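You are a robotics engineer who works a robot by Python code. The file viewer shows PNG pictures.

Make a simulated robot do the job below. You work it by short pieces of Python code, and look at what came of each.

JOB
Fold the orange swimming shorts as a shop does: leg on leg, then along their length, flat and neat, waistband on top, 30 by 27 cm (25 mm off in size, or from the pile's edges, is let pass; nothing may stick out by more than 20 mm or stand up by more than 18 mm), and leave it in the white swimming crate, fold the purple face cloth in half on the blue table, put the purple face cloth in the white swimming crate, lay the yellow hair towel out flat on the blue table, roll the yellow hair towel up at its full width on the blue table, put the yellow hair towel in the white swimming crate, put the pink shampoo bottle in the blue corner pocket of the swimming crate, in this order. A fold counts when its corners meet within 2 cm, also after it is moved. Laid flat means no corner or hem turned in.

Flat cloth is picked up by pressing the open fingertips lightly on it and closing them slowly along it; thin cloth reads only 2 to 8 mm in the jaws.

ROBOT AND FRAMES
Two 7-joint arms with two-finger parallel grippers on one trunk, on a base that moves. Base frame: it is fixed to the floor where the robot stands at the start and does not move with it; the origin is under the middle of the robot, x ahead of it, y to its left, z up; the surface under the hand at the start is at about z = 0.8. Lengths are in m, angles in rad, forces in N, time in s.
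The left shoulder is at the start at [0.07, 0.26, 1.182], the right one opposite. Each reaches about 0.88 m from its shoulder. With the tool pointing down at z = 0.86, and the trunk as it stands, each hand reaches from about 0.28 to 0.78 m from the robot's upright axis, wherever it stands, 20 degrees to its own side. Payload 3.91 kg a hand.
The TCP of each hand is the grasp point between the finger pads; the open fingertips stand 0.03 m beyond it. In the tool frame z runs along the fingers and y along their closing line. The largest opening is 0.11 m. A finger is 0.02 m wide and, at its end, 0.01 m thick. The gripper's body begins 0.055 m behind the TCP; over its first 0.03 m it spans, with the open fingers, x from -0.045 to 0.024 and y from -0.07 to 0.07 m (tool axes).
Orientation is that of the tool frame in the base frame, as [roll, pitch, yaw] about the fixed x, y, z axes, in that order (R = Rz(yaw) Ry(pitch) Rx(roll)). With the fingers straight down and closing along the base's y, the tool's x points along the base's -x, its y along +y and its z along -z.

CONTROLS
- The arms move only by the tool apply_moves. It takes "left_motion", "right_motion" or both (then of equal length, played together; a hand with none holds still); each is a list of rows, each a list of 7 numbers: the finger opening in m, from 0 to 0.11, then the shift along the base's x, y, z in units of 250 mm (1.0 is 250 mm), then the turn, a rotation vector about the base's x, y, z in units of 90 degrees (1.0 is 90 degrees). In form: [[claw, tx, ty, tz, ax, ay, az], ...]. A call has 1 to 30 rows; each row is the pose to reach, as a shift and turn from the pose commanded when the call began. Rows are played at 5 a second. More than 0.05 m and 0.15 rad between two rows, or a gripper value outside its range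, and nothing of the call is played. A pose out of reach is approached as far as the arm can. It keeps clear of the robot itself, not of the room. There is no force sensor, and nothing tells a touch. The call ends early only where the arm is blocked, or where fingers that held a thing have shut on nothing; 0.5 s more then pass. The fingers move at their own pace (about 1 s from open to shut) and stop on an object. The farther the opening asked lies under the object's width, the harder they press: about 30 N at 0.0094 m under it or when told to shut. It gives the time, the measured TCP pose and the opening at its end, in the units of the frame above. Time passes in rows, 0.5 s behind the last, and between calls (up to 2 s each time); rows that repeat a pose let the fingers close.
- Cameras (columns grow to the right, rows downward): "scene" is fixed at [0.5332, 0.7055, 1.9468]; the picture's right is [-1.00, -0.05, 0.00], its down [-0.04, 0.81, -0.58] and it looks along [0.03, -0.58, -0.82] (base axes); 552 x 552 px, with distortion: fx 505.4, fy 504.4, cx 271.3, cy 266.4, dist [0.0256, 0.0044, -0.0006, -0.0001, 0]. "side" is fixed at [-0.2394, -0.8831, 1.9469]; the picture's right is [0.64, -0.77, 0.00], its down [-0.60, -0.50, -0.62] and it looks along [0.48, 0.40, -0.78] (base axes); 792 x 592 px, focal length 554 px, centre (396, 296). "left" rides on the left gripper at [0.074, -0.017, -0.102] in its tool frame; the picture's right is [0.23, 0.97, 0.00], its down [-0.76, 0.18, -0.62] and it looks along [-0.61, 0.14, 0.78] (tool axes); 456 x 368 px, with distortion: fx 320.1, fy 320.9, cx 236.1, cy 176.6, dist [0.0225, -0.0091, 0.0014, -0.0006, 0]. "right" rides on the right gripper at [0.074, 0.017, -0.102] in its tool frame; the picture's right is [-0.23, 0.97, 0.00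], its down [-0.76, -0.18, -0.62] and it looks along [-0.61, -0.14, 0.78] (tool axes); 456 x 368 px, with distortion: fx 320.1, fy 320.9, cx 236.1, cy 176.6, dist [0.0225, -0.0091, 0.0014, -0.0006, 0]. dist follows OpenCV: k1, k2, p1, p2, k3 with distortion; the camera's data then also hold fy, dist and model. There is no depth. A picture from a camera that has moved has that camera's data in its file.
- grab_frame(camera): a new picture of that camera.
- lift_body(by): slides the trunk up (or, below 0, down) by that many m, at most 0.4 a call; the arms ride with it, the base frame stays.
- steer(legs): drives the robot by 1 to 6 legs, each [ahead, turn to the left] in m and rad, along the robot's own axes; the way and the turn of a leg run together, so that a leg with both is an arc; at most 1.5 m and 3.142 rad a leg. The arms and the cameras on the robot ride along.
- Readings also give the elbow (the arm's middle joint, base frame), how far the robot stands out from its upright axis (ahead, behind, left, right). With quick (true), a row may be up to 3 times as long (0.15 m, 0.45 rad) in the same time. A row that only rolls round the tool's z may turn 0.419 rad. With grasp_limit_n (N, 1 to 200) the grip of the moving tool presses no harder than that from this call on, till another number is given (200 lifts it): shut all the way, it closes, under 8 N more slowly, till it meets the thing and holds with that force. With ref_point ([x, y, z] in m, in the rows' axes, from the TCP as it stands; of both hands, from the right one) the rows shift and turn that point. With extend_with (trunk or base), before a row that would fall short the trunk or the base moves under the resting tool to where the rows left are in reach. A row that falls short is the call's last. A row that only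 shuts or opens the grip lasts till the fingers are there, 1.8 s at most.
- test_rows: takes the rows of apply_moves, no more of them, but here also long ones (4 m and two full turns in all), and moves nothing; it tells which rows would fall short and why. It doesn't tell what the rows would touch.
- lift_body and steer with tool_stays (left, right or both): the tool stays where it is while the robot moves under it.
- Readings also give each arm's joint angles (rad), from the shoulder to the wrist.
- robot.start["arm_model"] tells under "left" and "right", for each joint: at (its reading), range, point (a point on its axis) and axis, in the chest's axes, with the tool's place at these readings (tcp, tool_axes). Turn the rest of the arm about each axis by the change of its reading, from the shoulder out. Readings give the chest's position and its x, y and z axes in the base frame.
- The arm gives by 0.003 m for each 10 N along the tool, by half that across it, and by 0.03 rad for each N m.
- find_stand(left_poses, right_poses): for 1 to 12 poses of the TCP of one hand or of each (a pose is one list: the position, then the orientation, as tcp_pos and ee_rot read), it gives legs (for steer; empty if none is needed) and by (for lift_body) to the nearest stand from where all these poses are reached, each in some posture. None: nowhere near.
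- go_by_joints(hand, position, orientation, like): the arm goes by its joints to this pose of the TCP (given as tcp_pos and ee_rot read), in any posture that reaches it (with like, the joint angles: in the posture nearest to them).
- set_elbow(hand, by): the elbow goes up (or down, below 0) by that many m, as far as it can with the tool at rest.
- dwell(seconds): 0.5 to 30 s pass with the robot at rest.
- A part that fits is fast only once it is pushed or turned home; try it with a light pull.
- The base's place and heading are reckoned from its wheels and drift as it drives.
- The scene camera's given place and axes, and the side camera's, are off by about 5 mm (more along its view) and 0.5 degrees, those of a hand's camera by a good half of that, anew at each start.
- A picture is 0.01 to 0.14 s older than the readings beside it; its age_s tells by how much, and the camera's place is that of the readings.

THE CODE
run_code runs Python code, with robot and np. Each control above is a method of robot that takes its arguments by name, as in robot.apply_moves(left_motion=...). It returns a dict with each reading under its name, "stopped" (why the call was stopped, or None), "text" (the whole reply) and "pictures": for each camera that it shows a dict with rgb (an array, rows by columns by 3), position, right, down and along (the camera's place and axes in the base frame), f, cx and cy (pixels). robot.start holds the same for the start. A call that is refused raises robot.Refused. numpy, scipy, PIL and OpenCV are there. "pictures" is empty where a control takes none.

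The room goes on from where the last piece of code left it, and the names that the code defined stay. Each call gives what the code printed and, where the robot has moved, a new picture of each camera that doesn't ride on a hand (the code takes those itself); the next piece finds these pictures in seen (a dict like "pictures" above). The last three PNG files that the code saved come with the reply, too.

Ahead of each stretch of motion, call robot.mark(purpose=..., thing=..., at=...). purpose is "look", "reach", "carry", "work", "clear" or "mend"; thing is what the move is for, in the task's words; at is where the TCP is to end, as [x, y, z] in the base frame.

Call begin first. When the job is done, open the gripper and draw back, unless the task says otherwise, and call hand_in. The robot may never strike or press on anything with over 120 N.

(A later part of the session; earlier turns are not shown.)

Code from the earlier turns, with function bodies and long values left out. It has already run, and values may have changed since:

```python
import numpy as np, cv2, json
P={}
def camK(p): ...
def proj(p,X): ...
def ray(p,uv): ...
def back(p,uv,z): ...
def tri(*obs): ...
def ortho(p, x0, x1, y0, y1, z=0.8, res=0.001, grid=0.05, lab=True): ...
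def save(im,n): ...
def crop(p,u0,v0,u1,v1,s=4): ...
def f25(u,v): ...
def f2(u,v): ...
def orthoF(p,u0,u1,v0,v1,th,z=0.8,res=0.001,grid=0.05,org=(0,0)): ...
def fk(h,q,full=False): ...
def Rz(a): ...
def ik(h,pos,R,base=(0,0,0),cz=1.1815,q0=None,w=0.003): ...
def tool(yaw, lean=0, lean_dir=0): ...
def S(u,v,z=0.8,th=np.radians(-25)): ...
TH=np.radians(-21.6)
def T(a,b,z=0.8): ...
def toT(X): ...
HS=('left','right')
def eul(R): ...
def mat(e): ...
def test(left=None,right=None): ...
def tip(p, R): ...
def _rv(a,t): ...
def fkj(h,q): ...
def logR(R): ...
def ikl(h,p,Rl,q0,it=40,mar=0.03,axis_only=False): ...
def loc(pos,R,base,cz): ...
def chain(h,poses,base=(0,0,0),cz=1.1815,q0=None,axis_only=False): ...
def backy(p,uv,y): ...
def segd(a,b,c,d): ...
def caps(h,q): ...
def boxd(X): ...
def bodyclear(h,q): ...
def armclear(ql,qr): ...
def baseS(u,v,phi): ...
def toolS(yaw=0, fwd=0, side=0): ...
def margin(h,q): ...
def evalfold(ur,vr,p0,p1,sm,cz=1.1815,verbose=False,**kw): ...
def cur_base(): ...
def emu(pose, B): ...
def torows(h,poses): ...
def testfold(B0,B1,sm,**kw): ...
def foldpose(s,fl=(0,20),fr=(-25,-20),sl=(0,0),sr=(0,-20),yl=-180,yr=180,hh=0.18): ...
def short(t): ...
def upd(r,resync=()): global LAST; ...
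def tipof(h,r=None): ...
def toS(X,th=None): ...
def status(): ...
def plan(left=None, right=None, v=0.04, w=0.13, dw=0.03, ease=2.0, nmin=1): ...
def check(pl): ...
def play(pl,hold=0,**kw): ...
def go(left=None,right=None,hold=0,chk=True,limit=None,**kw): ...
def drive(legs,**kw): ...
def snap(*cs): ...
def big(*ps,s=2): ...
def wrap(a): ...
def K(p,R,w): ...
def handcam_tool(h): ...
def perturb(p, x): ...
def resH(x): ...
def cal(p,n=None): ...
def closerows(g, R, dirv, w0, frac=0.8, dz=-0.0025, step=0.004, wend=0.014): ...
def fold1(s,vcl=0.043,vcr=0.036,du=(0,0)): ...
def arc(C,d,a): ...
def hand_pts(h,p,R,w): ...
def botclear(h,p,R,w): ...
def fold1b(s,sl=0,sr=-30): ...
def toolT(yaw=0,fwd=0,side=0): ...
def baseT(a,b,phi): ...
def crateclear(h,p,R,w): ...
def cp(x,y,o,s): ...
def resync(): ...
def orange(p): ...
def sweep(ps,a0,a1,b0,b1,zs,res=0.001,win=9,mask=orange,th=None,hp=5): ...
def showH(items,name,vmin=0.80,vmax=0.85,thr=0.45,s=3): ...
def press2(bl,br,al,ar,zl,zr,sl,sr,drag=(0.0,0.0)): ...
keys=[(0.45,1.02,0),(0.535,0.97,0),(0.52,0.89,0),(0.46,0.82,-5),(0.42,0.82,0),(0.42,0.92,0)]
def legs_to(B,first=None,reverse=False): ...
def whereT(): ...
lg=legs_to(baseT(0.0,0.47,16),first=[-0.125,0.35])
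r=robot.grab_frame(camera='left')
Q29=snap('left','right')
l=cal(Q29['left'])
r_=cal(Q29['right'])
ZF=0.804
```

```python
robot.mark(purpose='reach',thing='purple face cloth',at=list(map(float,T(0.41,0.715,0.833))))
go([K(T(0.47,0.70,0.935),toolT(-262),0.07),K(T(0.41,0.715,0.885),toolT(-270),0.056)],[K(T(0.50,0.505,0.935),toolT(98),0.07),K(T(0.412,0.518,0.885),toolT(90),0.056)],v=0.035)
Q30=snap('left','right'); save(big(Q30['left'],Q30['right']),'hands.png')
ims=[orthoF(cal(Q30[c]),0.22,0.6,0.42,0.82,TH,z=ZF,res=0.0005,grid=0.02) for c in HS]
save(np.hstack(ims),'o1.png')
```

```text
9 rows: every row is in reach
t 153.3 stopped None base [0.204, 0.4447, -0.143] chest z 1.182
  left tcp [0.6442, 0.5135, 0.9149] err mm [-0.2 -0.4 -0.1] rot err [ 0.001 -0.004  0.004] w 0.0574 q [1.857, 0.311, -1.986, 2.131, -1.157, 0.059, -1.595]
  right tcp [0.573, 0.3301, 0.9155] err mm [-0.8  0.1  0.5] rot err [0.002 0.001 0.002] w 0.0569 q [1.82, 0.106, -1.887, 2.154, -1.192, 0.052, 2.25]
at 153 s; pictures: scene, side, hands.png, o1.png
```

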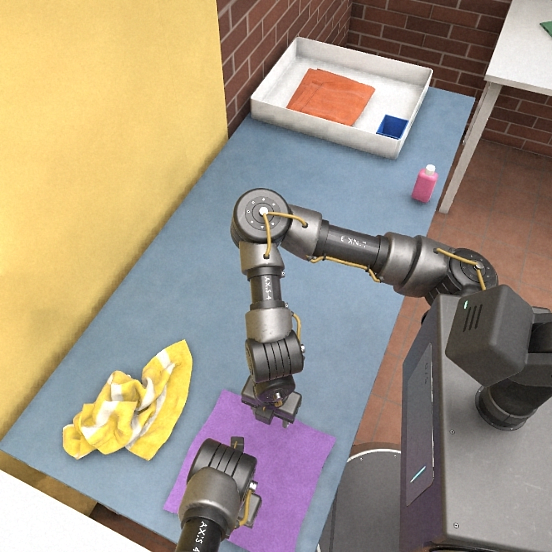

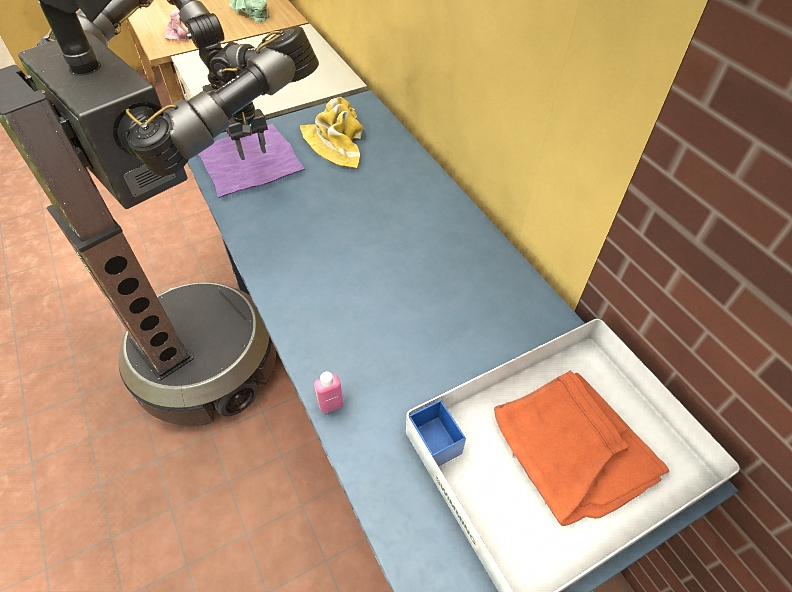

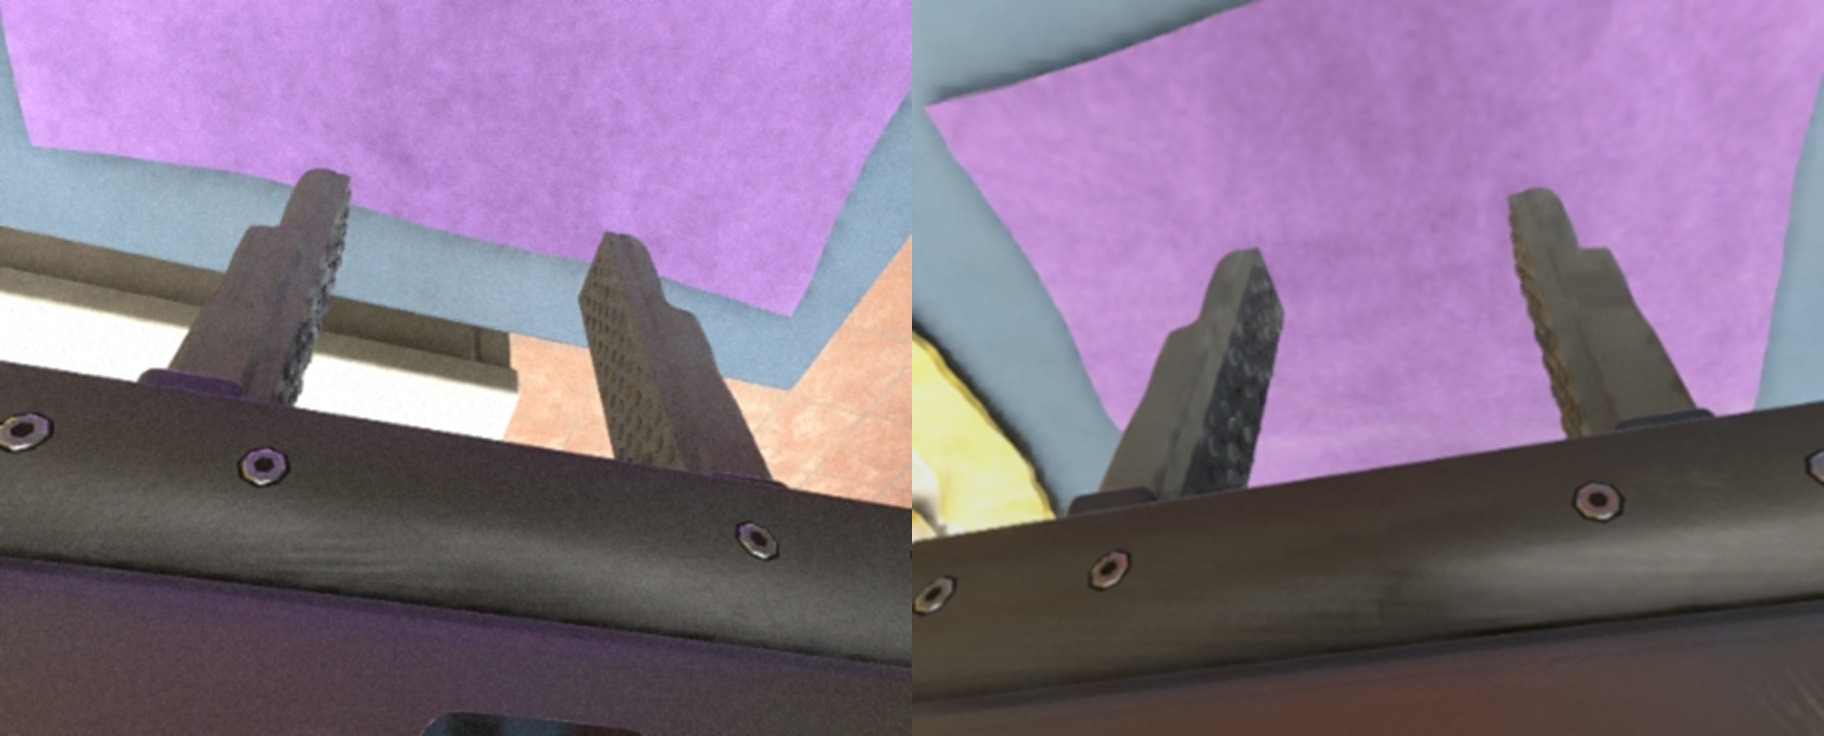

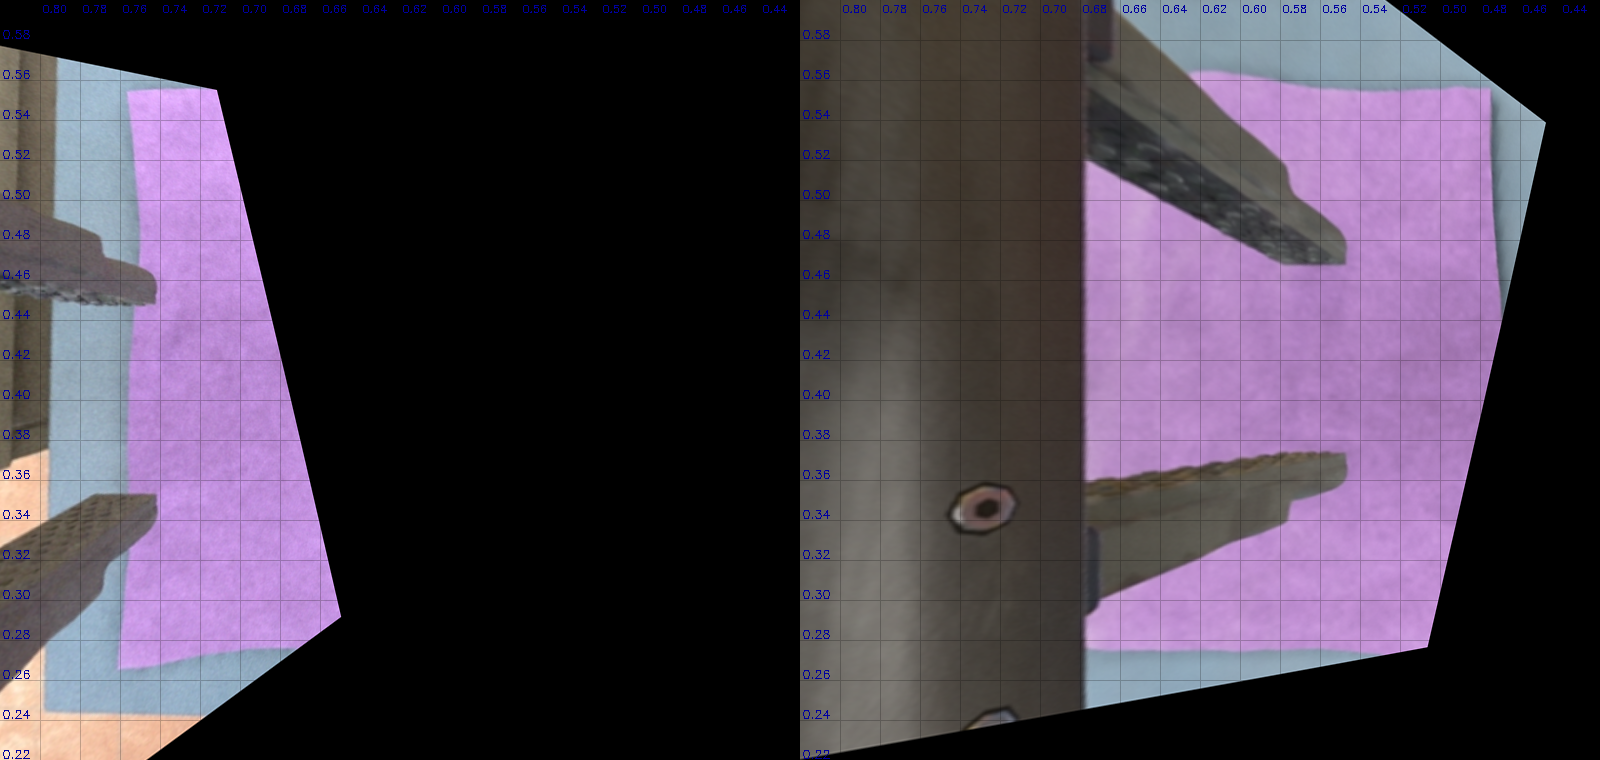

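```python
RL=toolT(-270); RR=toolT(90)
gl=np.array([0.411,0.717,0.801]); gr=np.array([0.4135,0.517,0.801])
ok=go([K(T(*(gl+[0,0,0.02])),RL,0.056),K(T(*gl),RL,0.056)],[K(T(*(gr+[0,0,0.02])),RR,0.056),K(T(*gr),RR,0.056)],v=0.02,ease=2.5)
if ok:
    robot.mark(purpose='work',thing='purple face cloth',at=list(map(float,T(0.42,0.717,0.85))))
    ws=[0.05,0.044,0.038,0.032,0.026,0.02,0.014,0.0,0.0]
    sh=[np.array([0.0012*(i+1),0,0]) for i in range(len(ws))]
    play({'left':[K(T(*(gl+d)),RL,w) for w,d in zip(ws,sh)],'right':[K(T(*(gr+d)),RR,w) for w,d in zip(ws,sh)]})
Q31=snap('left','right','scene','side'); save(big(Q31['left'],Q31['right']),'hands.png')
ims=[orthoF(Q31[c],0.18,0.6,0.42,0.82,TH,z=ZF,res=0.0006,grid=0.02) for c in ('scene','side')]
save(np.hstack(ims),'o1.png')
```

```text
7 rows: every row is in reach
t 155.3 stopped None base [0.2039, 0.4447, -0.143] chest z 1.1783
  left tcp [0.6455, 0.5153, 0.8336] err mm [-0.6 -0.1  2.6] rot err [ 0.002 -0.005 -0.003] w 0.0548 q [1.695, 0.284, -2.079, 2.033, -1.096, -0.098, -1.684]
  right tcp [0.5742, 0.3288, 0.8335] err mm [-0.6  0.3  2.5] rot err [0.002 0.001 0.004] w 0.054 q [1.66, 0.079, -2.009, 2.056, -1.143, -0.115, 2.162]
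t 157.5 stopped None base [0.2039, 0.4447, -0.143] chest z 1.1783
  left tcp [0.654, 0.511, 0.8338] err mm [-2.1 -0.4  2.8] rot err [-0.003  0.003 -0.003] w 0.0075 q [1.693, 0.281, -2.073, 1.991, -1.091, -0.072, -1.719]
  right tcp [0.5829, 0.3259, 0.8339] err mm [-1.9  1.4  2.9] rot err [ 0.007 -0.001  0.004] w 0.0067 q [1.66, 0.094, -2.009, 2.032, -1.138, -0.105, 2.124]
at 157 s; pictures: scene, side, hands.png, o1.png
```

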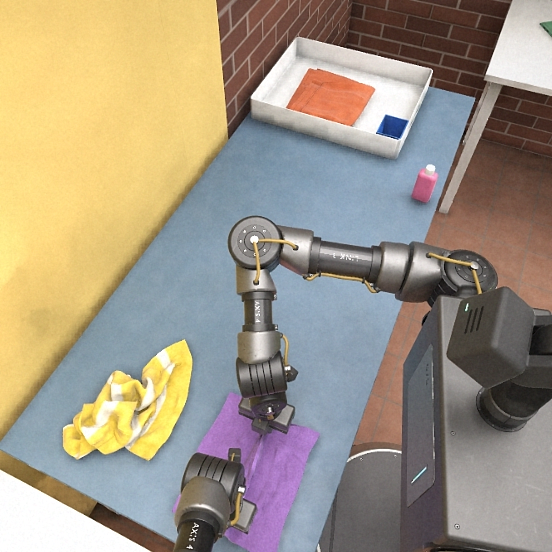

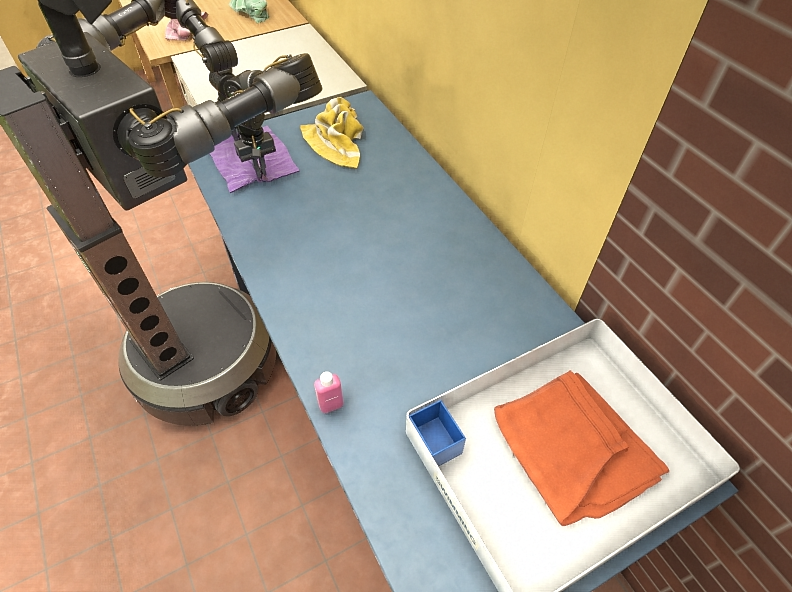

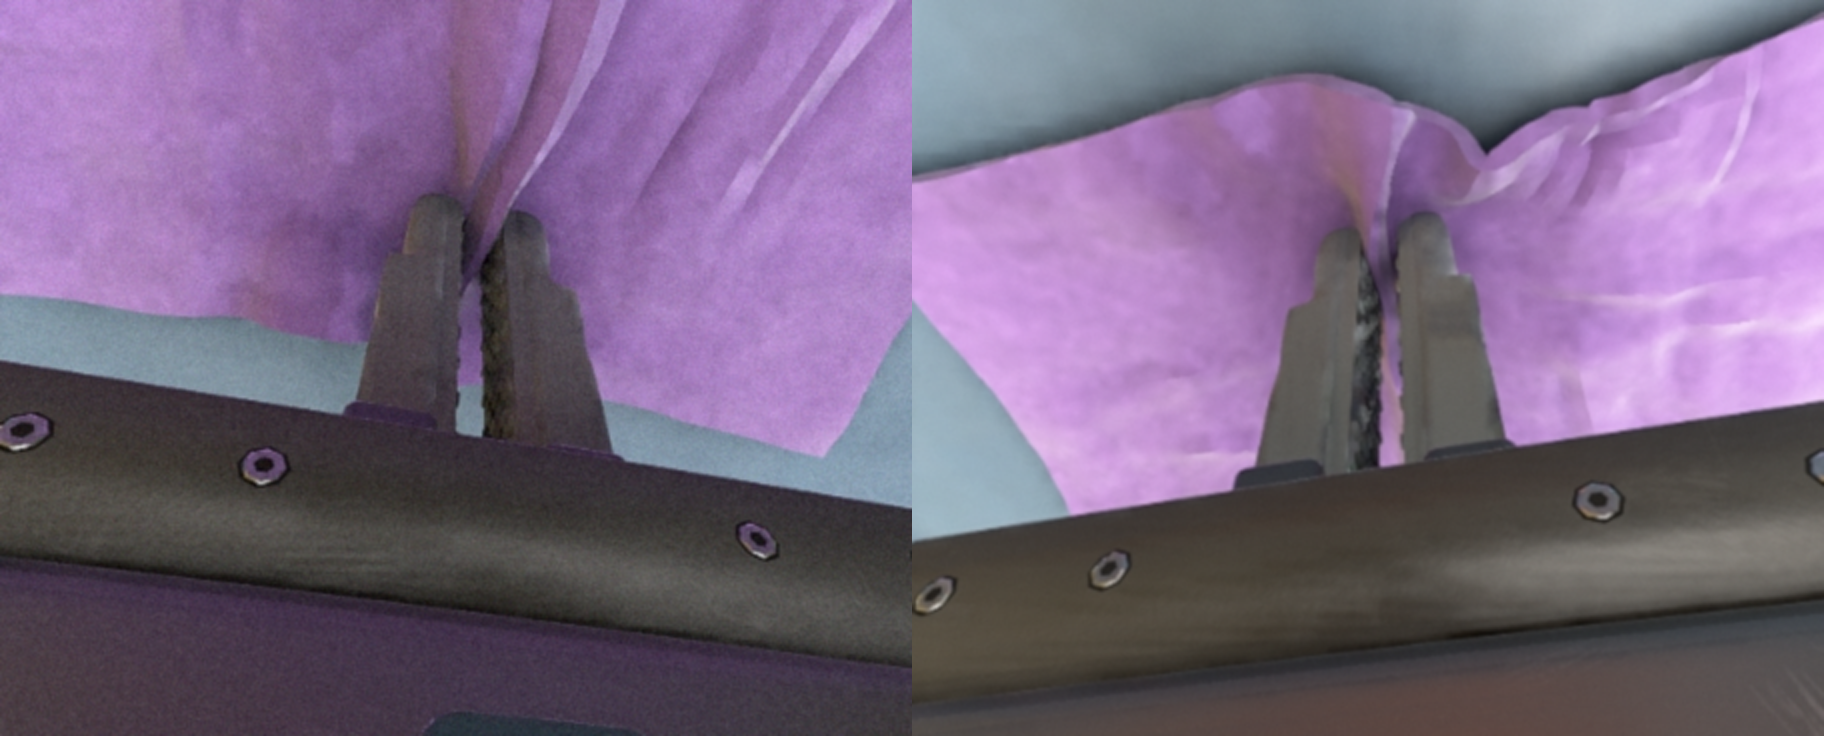

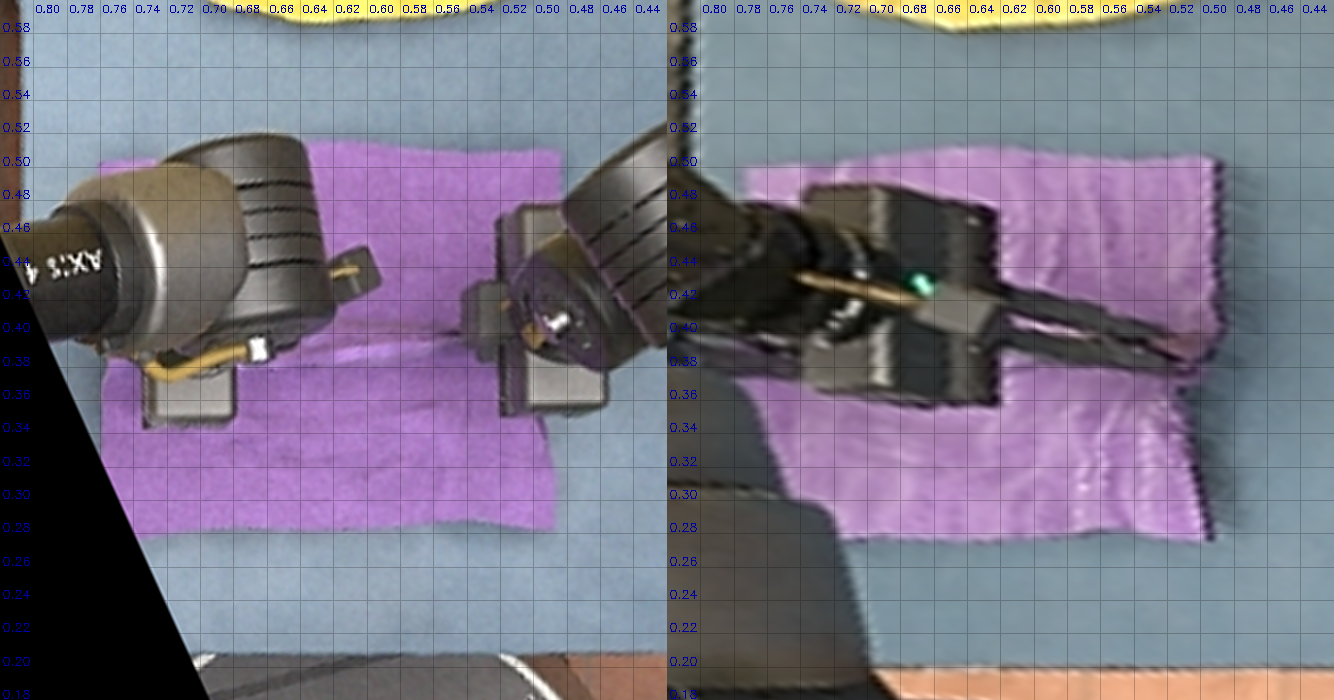

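```python
keys=[(0.43,0.86,-3),(0.475,0.925,-10),(0.53,0.95,-18)]
go([K(T(a,0.718,z),toolT(-270,f),0) for a,z,f in keys],[K(T(a+0.002,0.516,z),toolT(90,f),0) for a,z,f in keys],v=0.022,ease=2.5)
Q32=snap('left','right','scene','side'); save(big(Q32['left'],Q32['right']),'hands.png')
save(np.hstack([crop(Q32['side'],220,80,350,200,6),crop(Q32['scene'],150,370,300,550,4)]),'c1.png')
```

```text
12 rows: every row is in reach
t 160.3 stopped None base [0.204, 0.4447, -0.143] chest z 1.1821
  left tcp [0.7482, 0.4748, 0.9794] err mm [-0.3 -1.1  0.9] rot err [-0.001  0.002 -0.005] w 0.007 q [1.955, 0.305, -1.953, 1.941, -1.134, -0.058, -1.763]
  right tcp [0.6762, 0.2879, 0.9792] err mm [0.2 0.6 0.7] rot err [0.003 0.003 0.004] w 0.0066 q [2.019, 0.122, -1.983, 2.026, -1.22, -0.017, 2.087]
at 162 s; pictures: scene, side, hands.png, c1.png
```

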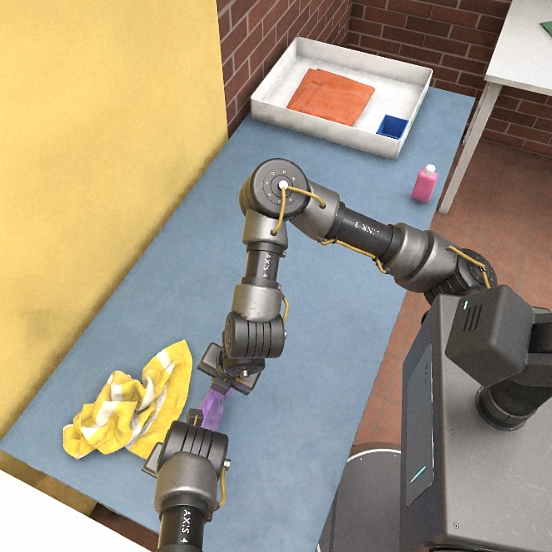

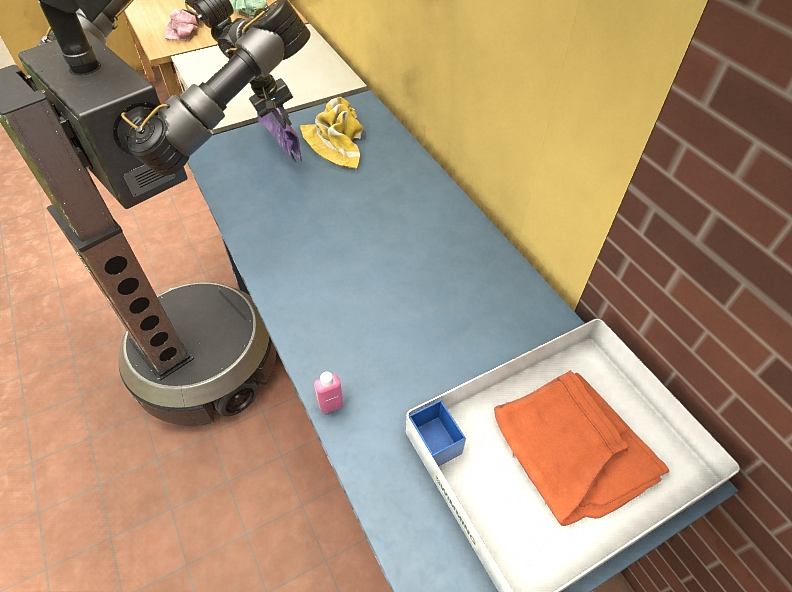

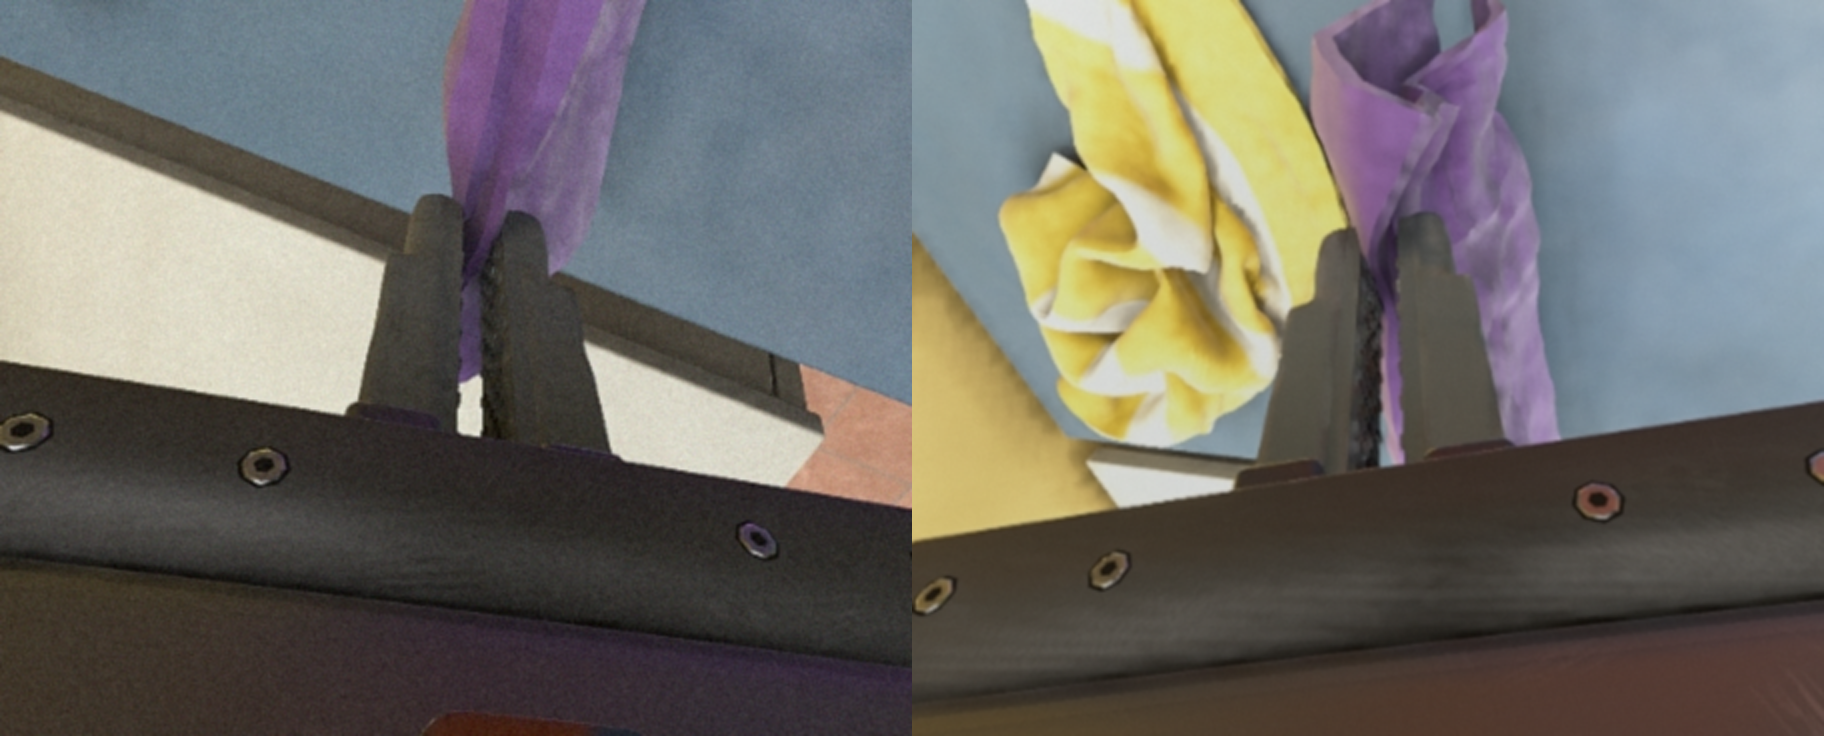

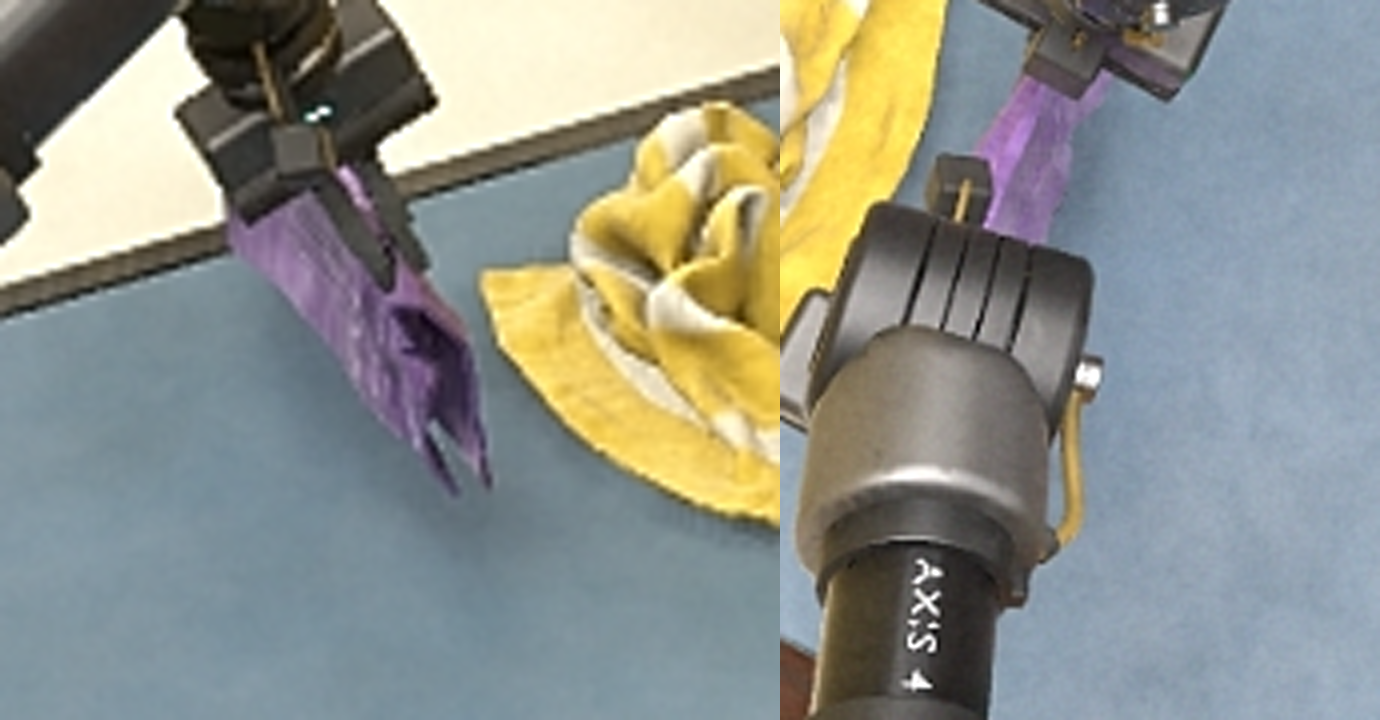

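```python
import inspect
Q33=snap('scene','side','left','right')
save(big(Q33['left'],Q33['right']),'a.png'); save(big(Q33['scene']),'b.png'); save(big(Q33['side']),'c.png')
status()
for h in HS: print(h,toT(tipof(h)).round(4))
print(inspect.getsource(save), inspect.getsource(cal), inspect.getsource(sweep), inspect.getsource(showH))
```

```text
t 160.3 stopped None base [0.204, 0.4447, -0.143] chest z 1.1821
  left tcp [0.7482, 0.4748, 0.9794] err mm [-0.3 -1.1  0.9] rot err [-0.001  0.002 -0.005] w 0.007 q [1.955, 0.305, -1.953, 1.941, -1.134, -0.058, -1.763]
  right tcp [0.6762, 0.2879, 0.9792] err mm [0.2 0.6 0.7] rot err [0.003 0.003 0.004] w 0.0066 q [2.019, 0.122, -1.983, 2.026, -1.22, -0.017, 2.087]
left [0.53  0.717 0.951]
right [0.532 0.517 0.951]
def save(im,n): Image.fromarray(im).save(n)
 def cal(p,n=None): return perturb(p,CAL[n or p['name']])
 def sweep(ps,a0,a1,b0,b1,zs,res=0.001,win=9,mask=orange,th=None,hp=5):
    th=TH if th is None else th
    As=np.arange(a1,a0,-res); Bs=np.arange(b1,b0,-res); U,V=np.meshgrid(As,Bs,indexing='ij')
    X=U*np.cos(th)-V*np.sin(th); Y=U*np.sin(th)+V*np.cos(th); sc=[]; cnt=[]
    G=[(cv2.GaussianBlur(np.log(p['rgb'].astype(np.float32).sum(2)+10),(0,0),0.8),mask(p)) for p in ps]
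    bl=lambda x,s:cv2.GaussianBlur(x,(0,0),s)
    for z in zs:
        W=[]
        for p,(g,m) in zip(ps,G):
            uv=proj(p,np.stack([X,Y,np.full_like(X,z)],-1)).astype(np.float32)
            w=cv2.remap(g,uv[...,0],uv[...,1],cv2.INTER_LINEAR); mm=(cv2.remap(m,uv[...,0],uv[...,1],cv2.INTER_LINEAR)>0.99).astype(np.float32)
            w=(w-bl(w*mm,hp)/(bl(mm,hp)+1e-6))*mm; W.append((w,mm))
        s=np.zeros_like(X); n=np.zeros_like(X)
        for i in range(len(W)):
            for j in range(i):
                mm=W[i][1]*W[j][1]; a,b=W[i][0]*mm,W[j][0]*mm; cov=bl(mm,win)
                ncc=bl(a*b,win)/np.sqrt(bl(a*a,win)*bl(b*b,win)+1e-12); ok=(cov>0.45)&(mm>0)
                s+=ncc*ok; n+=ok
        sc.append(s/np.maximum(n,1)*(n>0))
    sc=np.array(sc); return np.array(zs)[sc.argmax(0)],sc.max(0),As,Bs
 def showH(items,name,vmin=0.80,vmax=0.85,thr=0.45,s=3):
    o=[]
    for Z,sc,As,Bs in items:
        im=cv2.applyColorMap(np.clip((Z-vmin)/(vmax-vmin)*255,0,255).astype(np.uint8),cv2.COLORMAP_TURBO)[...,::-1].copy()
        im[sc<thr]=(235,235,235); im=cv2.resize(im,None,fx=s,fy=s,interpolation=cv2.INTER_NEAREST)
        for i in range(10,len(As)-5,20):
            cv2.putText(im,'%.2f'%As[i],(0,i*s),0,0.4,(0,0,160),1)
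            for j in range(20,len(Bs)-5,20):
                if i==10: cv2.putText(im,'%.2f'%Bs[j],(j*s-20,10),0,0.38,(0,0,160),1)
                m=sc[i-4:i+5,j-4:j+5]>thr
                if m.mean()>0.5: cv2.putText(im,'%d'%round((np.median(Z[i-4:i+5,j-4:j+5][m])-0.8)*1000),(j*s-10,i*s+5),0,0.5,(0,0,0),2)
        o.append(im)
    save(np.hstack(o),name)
at 162 s; pictures: a.png, b.png, c.png
```

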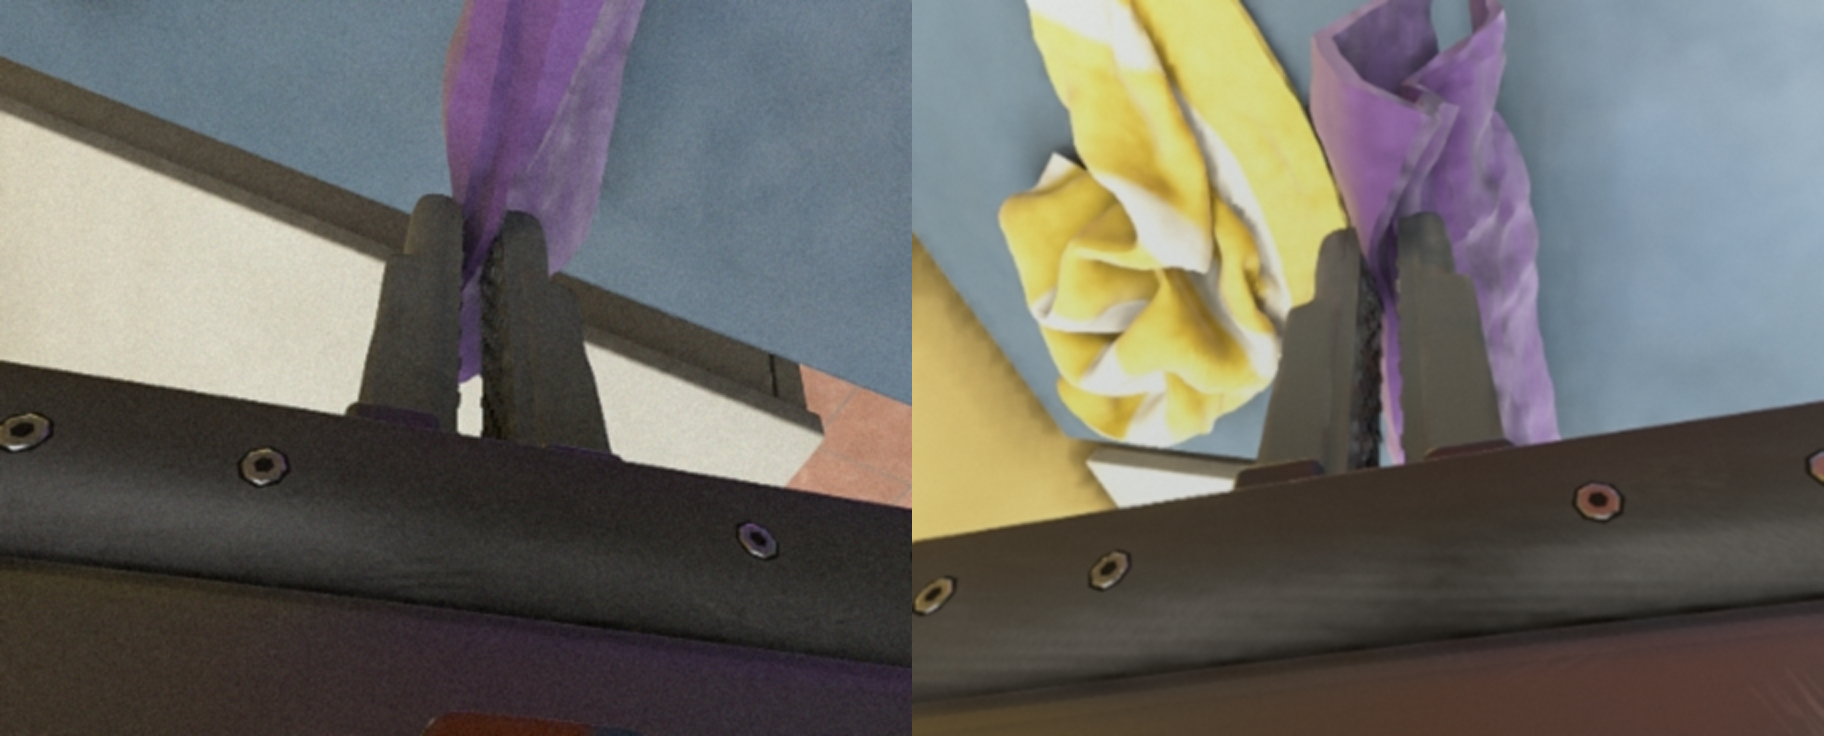

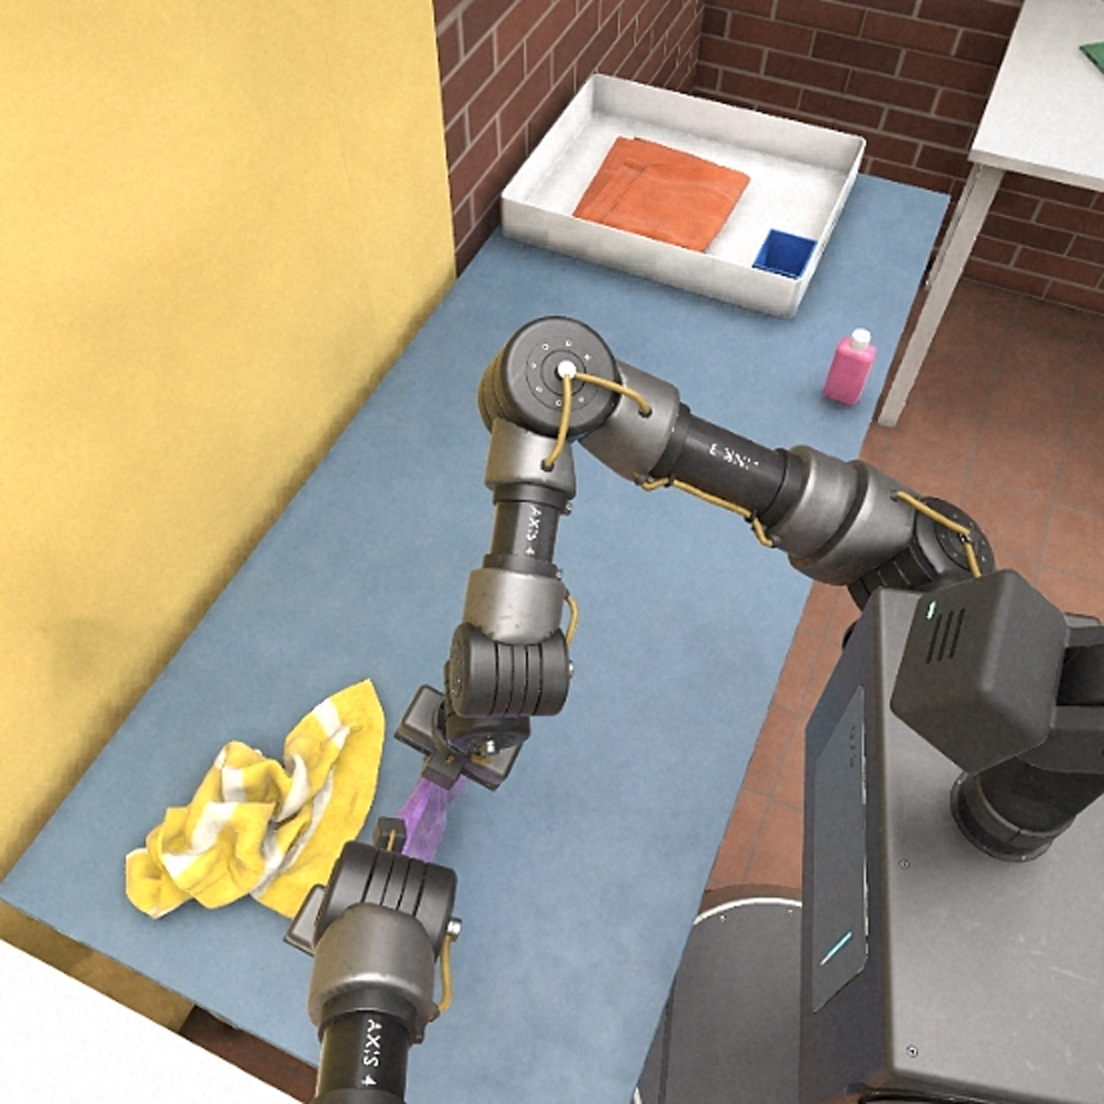

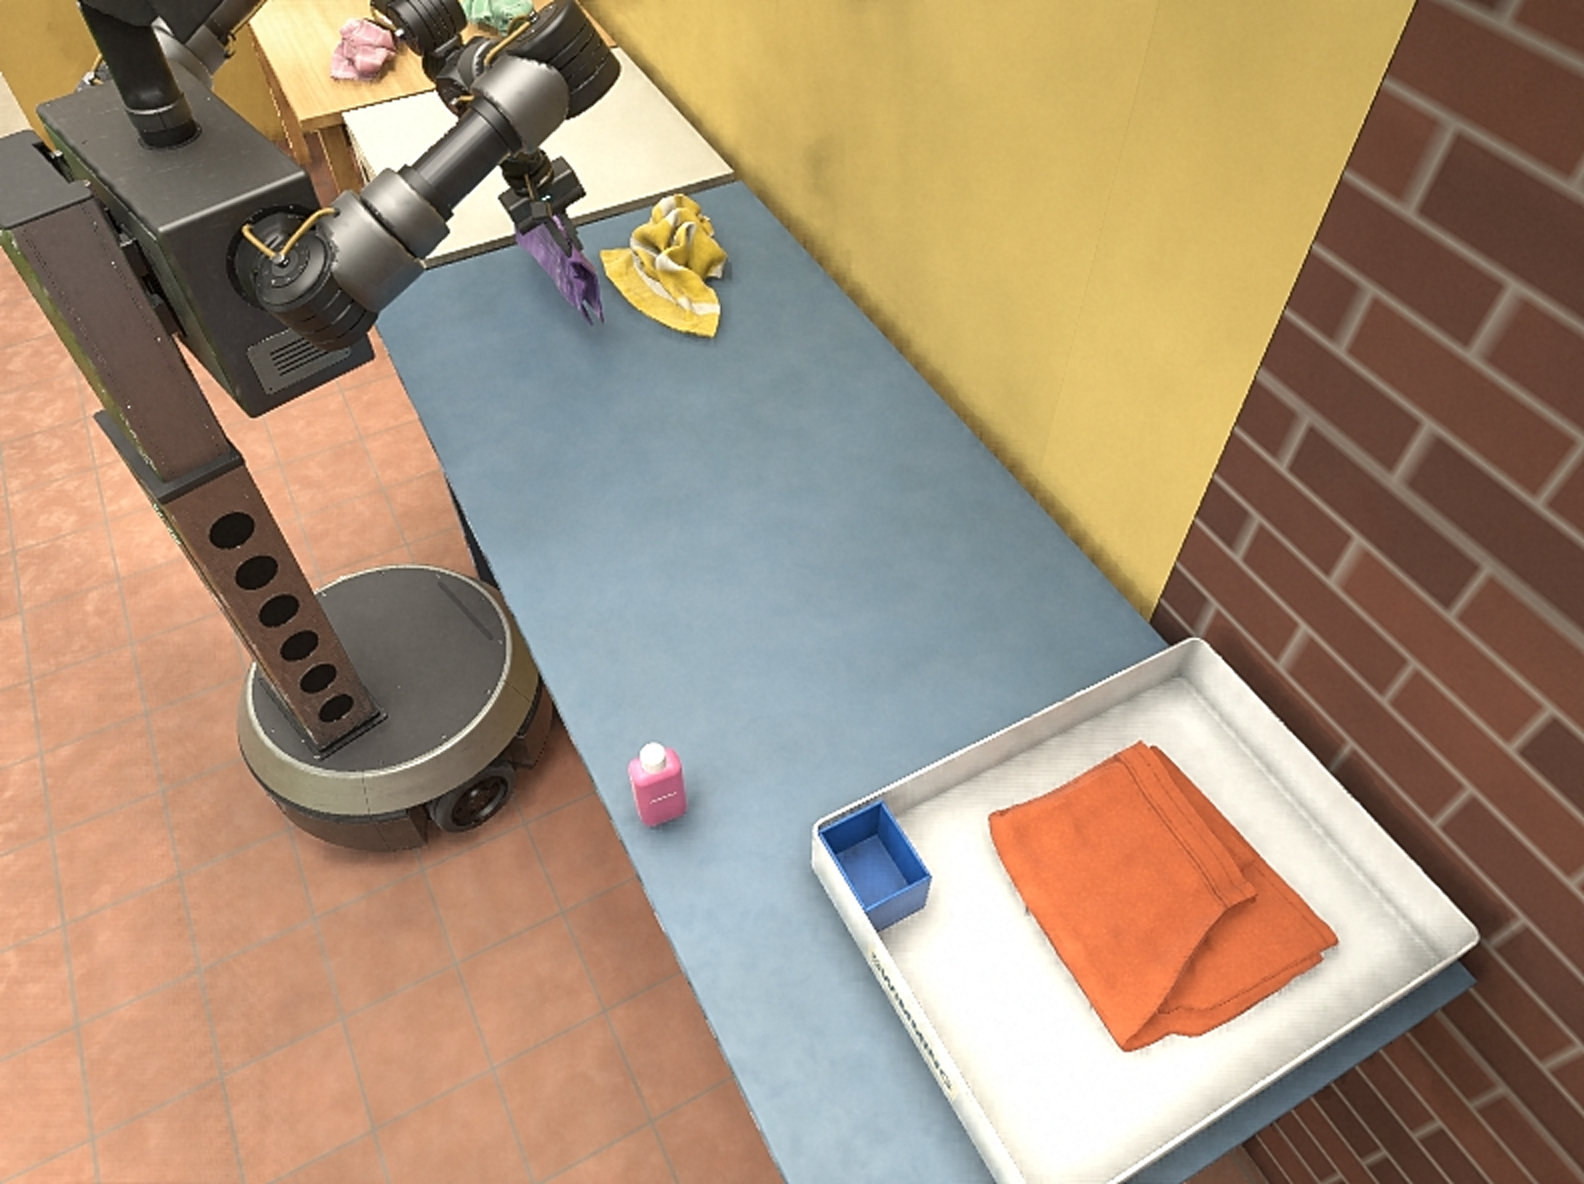

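```python
status()
save(crop(Q33['side'],245,95,325,175,10),'a.png')
keysA=[(0.527,0.927,-18),(0.485,0.885,-22),(0.435,0.842,-30),(0.398,0.818,-35)]
L=[K(T(a,0.718,z),toolT(-270,f),0.0) for a,z,f in keysA]
R_=[K(T(a+0.002,0.516,z),toolT(90,f),0.0) for a,z,f in keysA]
pl=plan(L,R_,v=0.018); check(pl)
```

```text
t 160.3 stopped None base [0.204, 0.4447, -0.143] chest z 1.1821
  left tcp [0.7482, 0.4748, 0.9794] err mm [-0.3 -1.1  0.9] rot err [-0.001  0.002 -0.005] w 0.007 q [1.955, 0.305, -1.953, 1.941, -1.134, -0.058, -1.763]
  right tcp [0.6762, 0.2879, 0.9792] err mm [0.2 0.6 0.7] rot err [0.003 0.003 0.004] w 0.0066 q [2.019, 0.122, -1.983, 2.026, -1.22, -0.017, 2.087]
14 rows: right hand would fall short: row 12, 13, 14 (row 12: joint 2, 5, 7 at its end ; short by 0.007 m and 0.017 rad; the last pose is in reach with the trunk moved by 0.15 m)
at 162 s; pictures: scene, side, a.png
```

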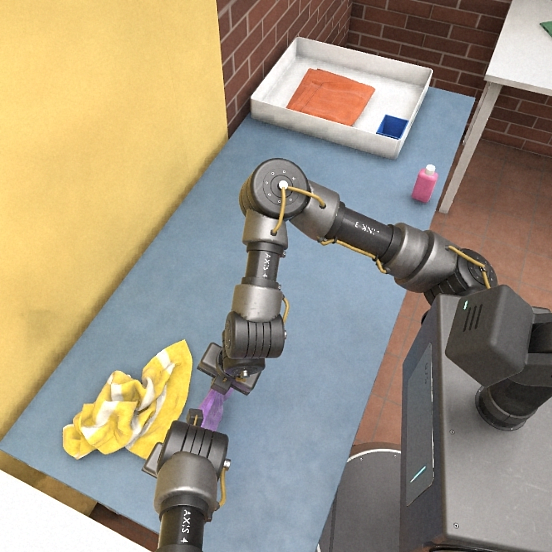

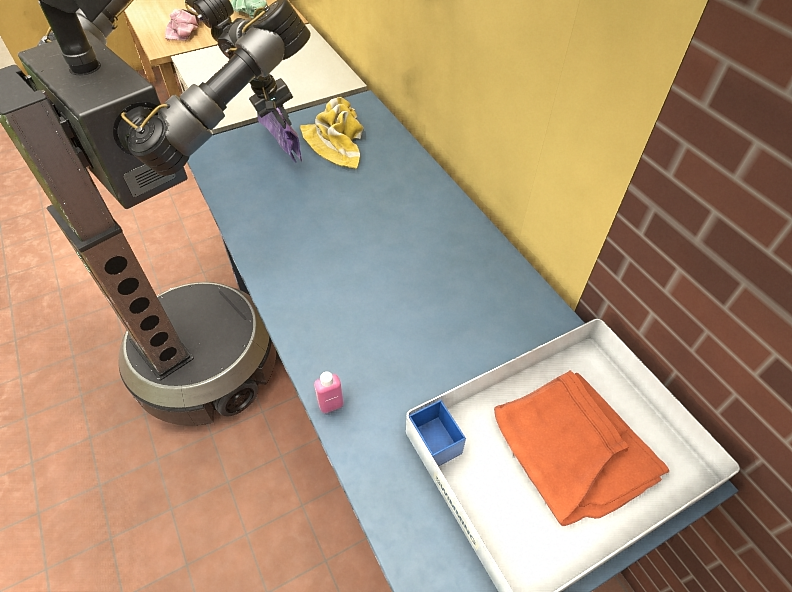

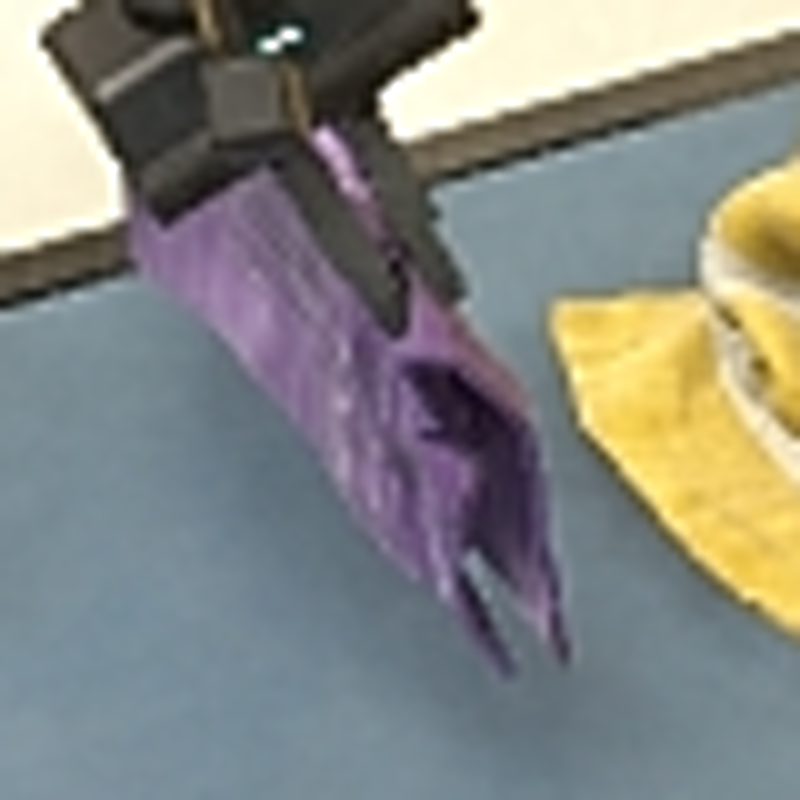

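```python
for keysA in ([(0.548,0.928,-18),(0.51,0.885,-22),(0.46,0.842,-28),(0.425,0.818,-32)],
              [(0.548,0.928,-18),(0.51,0.885,-20),(0.46,0.842,-24),(0.425,0.816,-26)],
              [(0.556,0.928,-18),(0.52,0.885,-22),(0.47,0.842,-30),(0.435,0.818,-35)]):
    L=[K(T(a,0.718,z),toolT(-270,f),0.0) for a,z,f in keysA]
    R_=[K(T(a+0.002,0.516,z),toolT(90,f),0.0) for a,z,f in keysA]
    a,z,f=keysA[-1]
    L+=[K(T(a-0.01,0.718,z),toolT(-270,f),0.03),K(T(a-0.035,0.718,z+0.005),toolT(-270,-12),0.04),K(T(a-0.04,0.718,z+0.05),toolT(-270,-8),0.05)]
    R_+=[K(T(a-0.008,0.516,z),toolT(90,f),0.03),K(T(a-0.033,0.516,z+0.005),toolT(90,-12),0.04),K(T(a-0.038,0.516,z+0.05),toolT(90,-8),0.05)]
    pl=plan(L,R_,v=0.018); check(pl)
```

```text
20 rows: every row is in reach
19 rows: every row is in reach
21 rows: right hand would fall short: row 14 (row 14: joint 2, 5 at its end ; short by 0.008 m and 0.0 rad; another posture of the arm reaches the last pose)
at 162 s; pictures: scene, side
```

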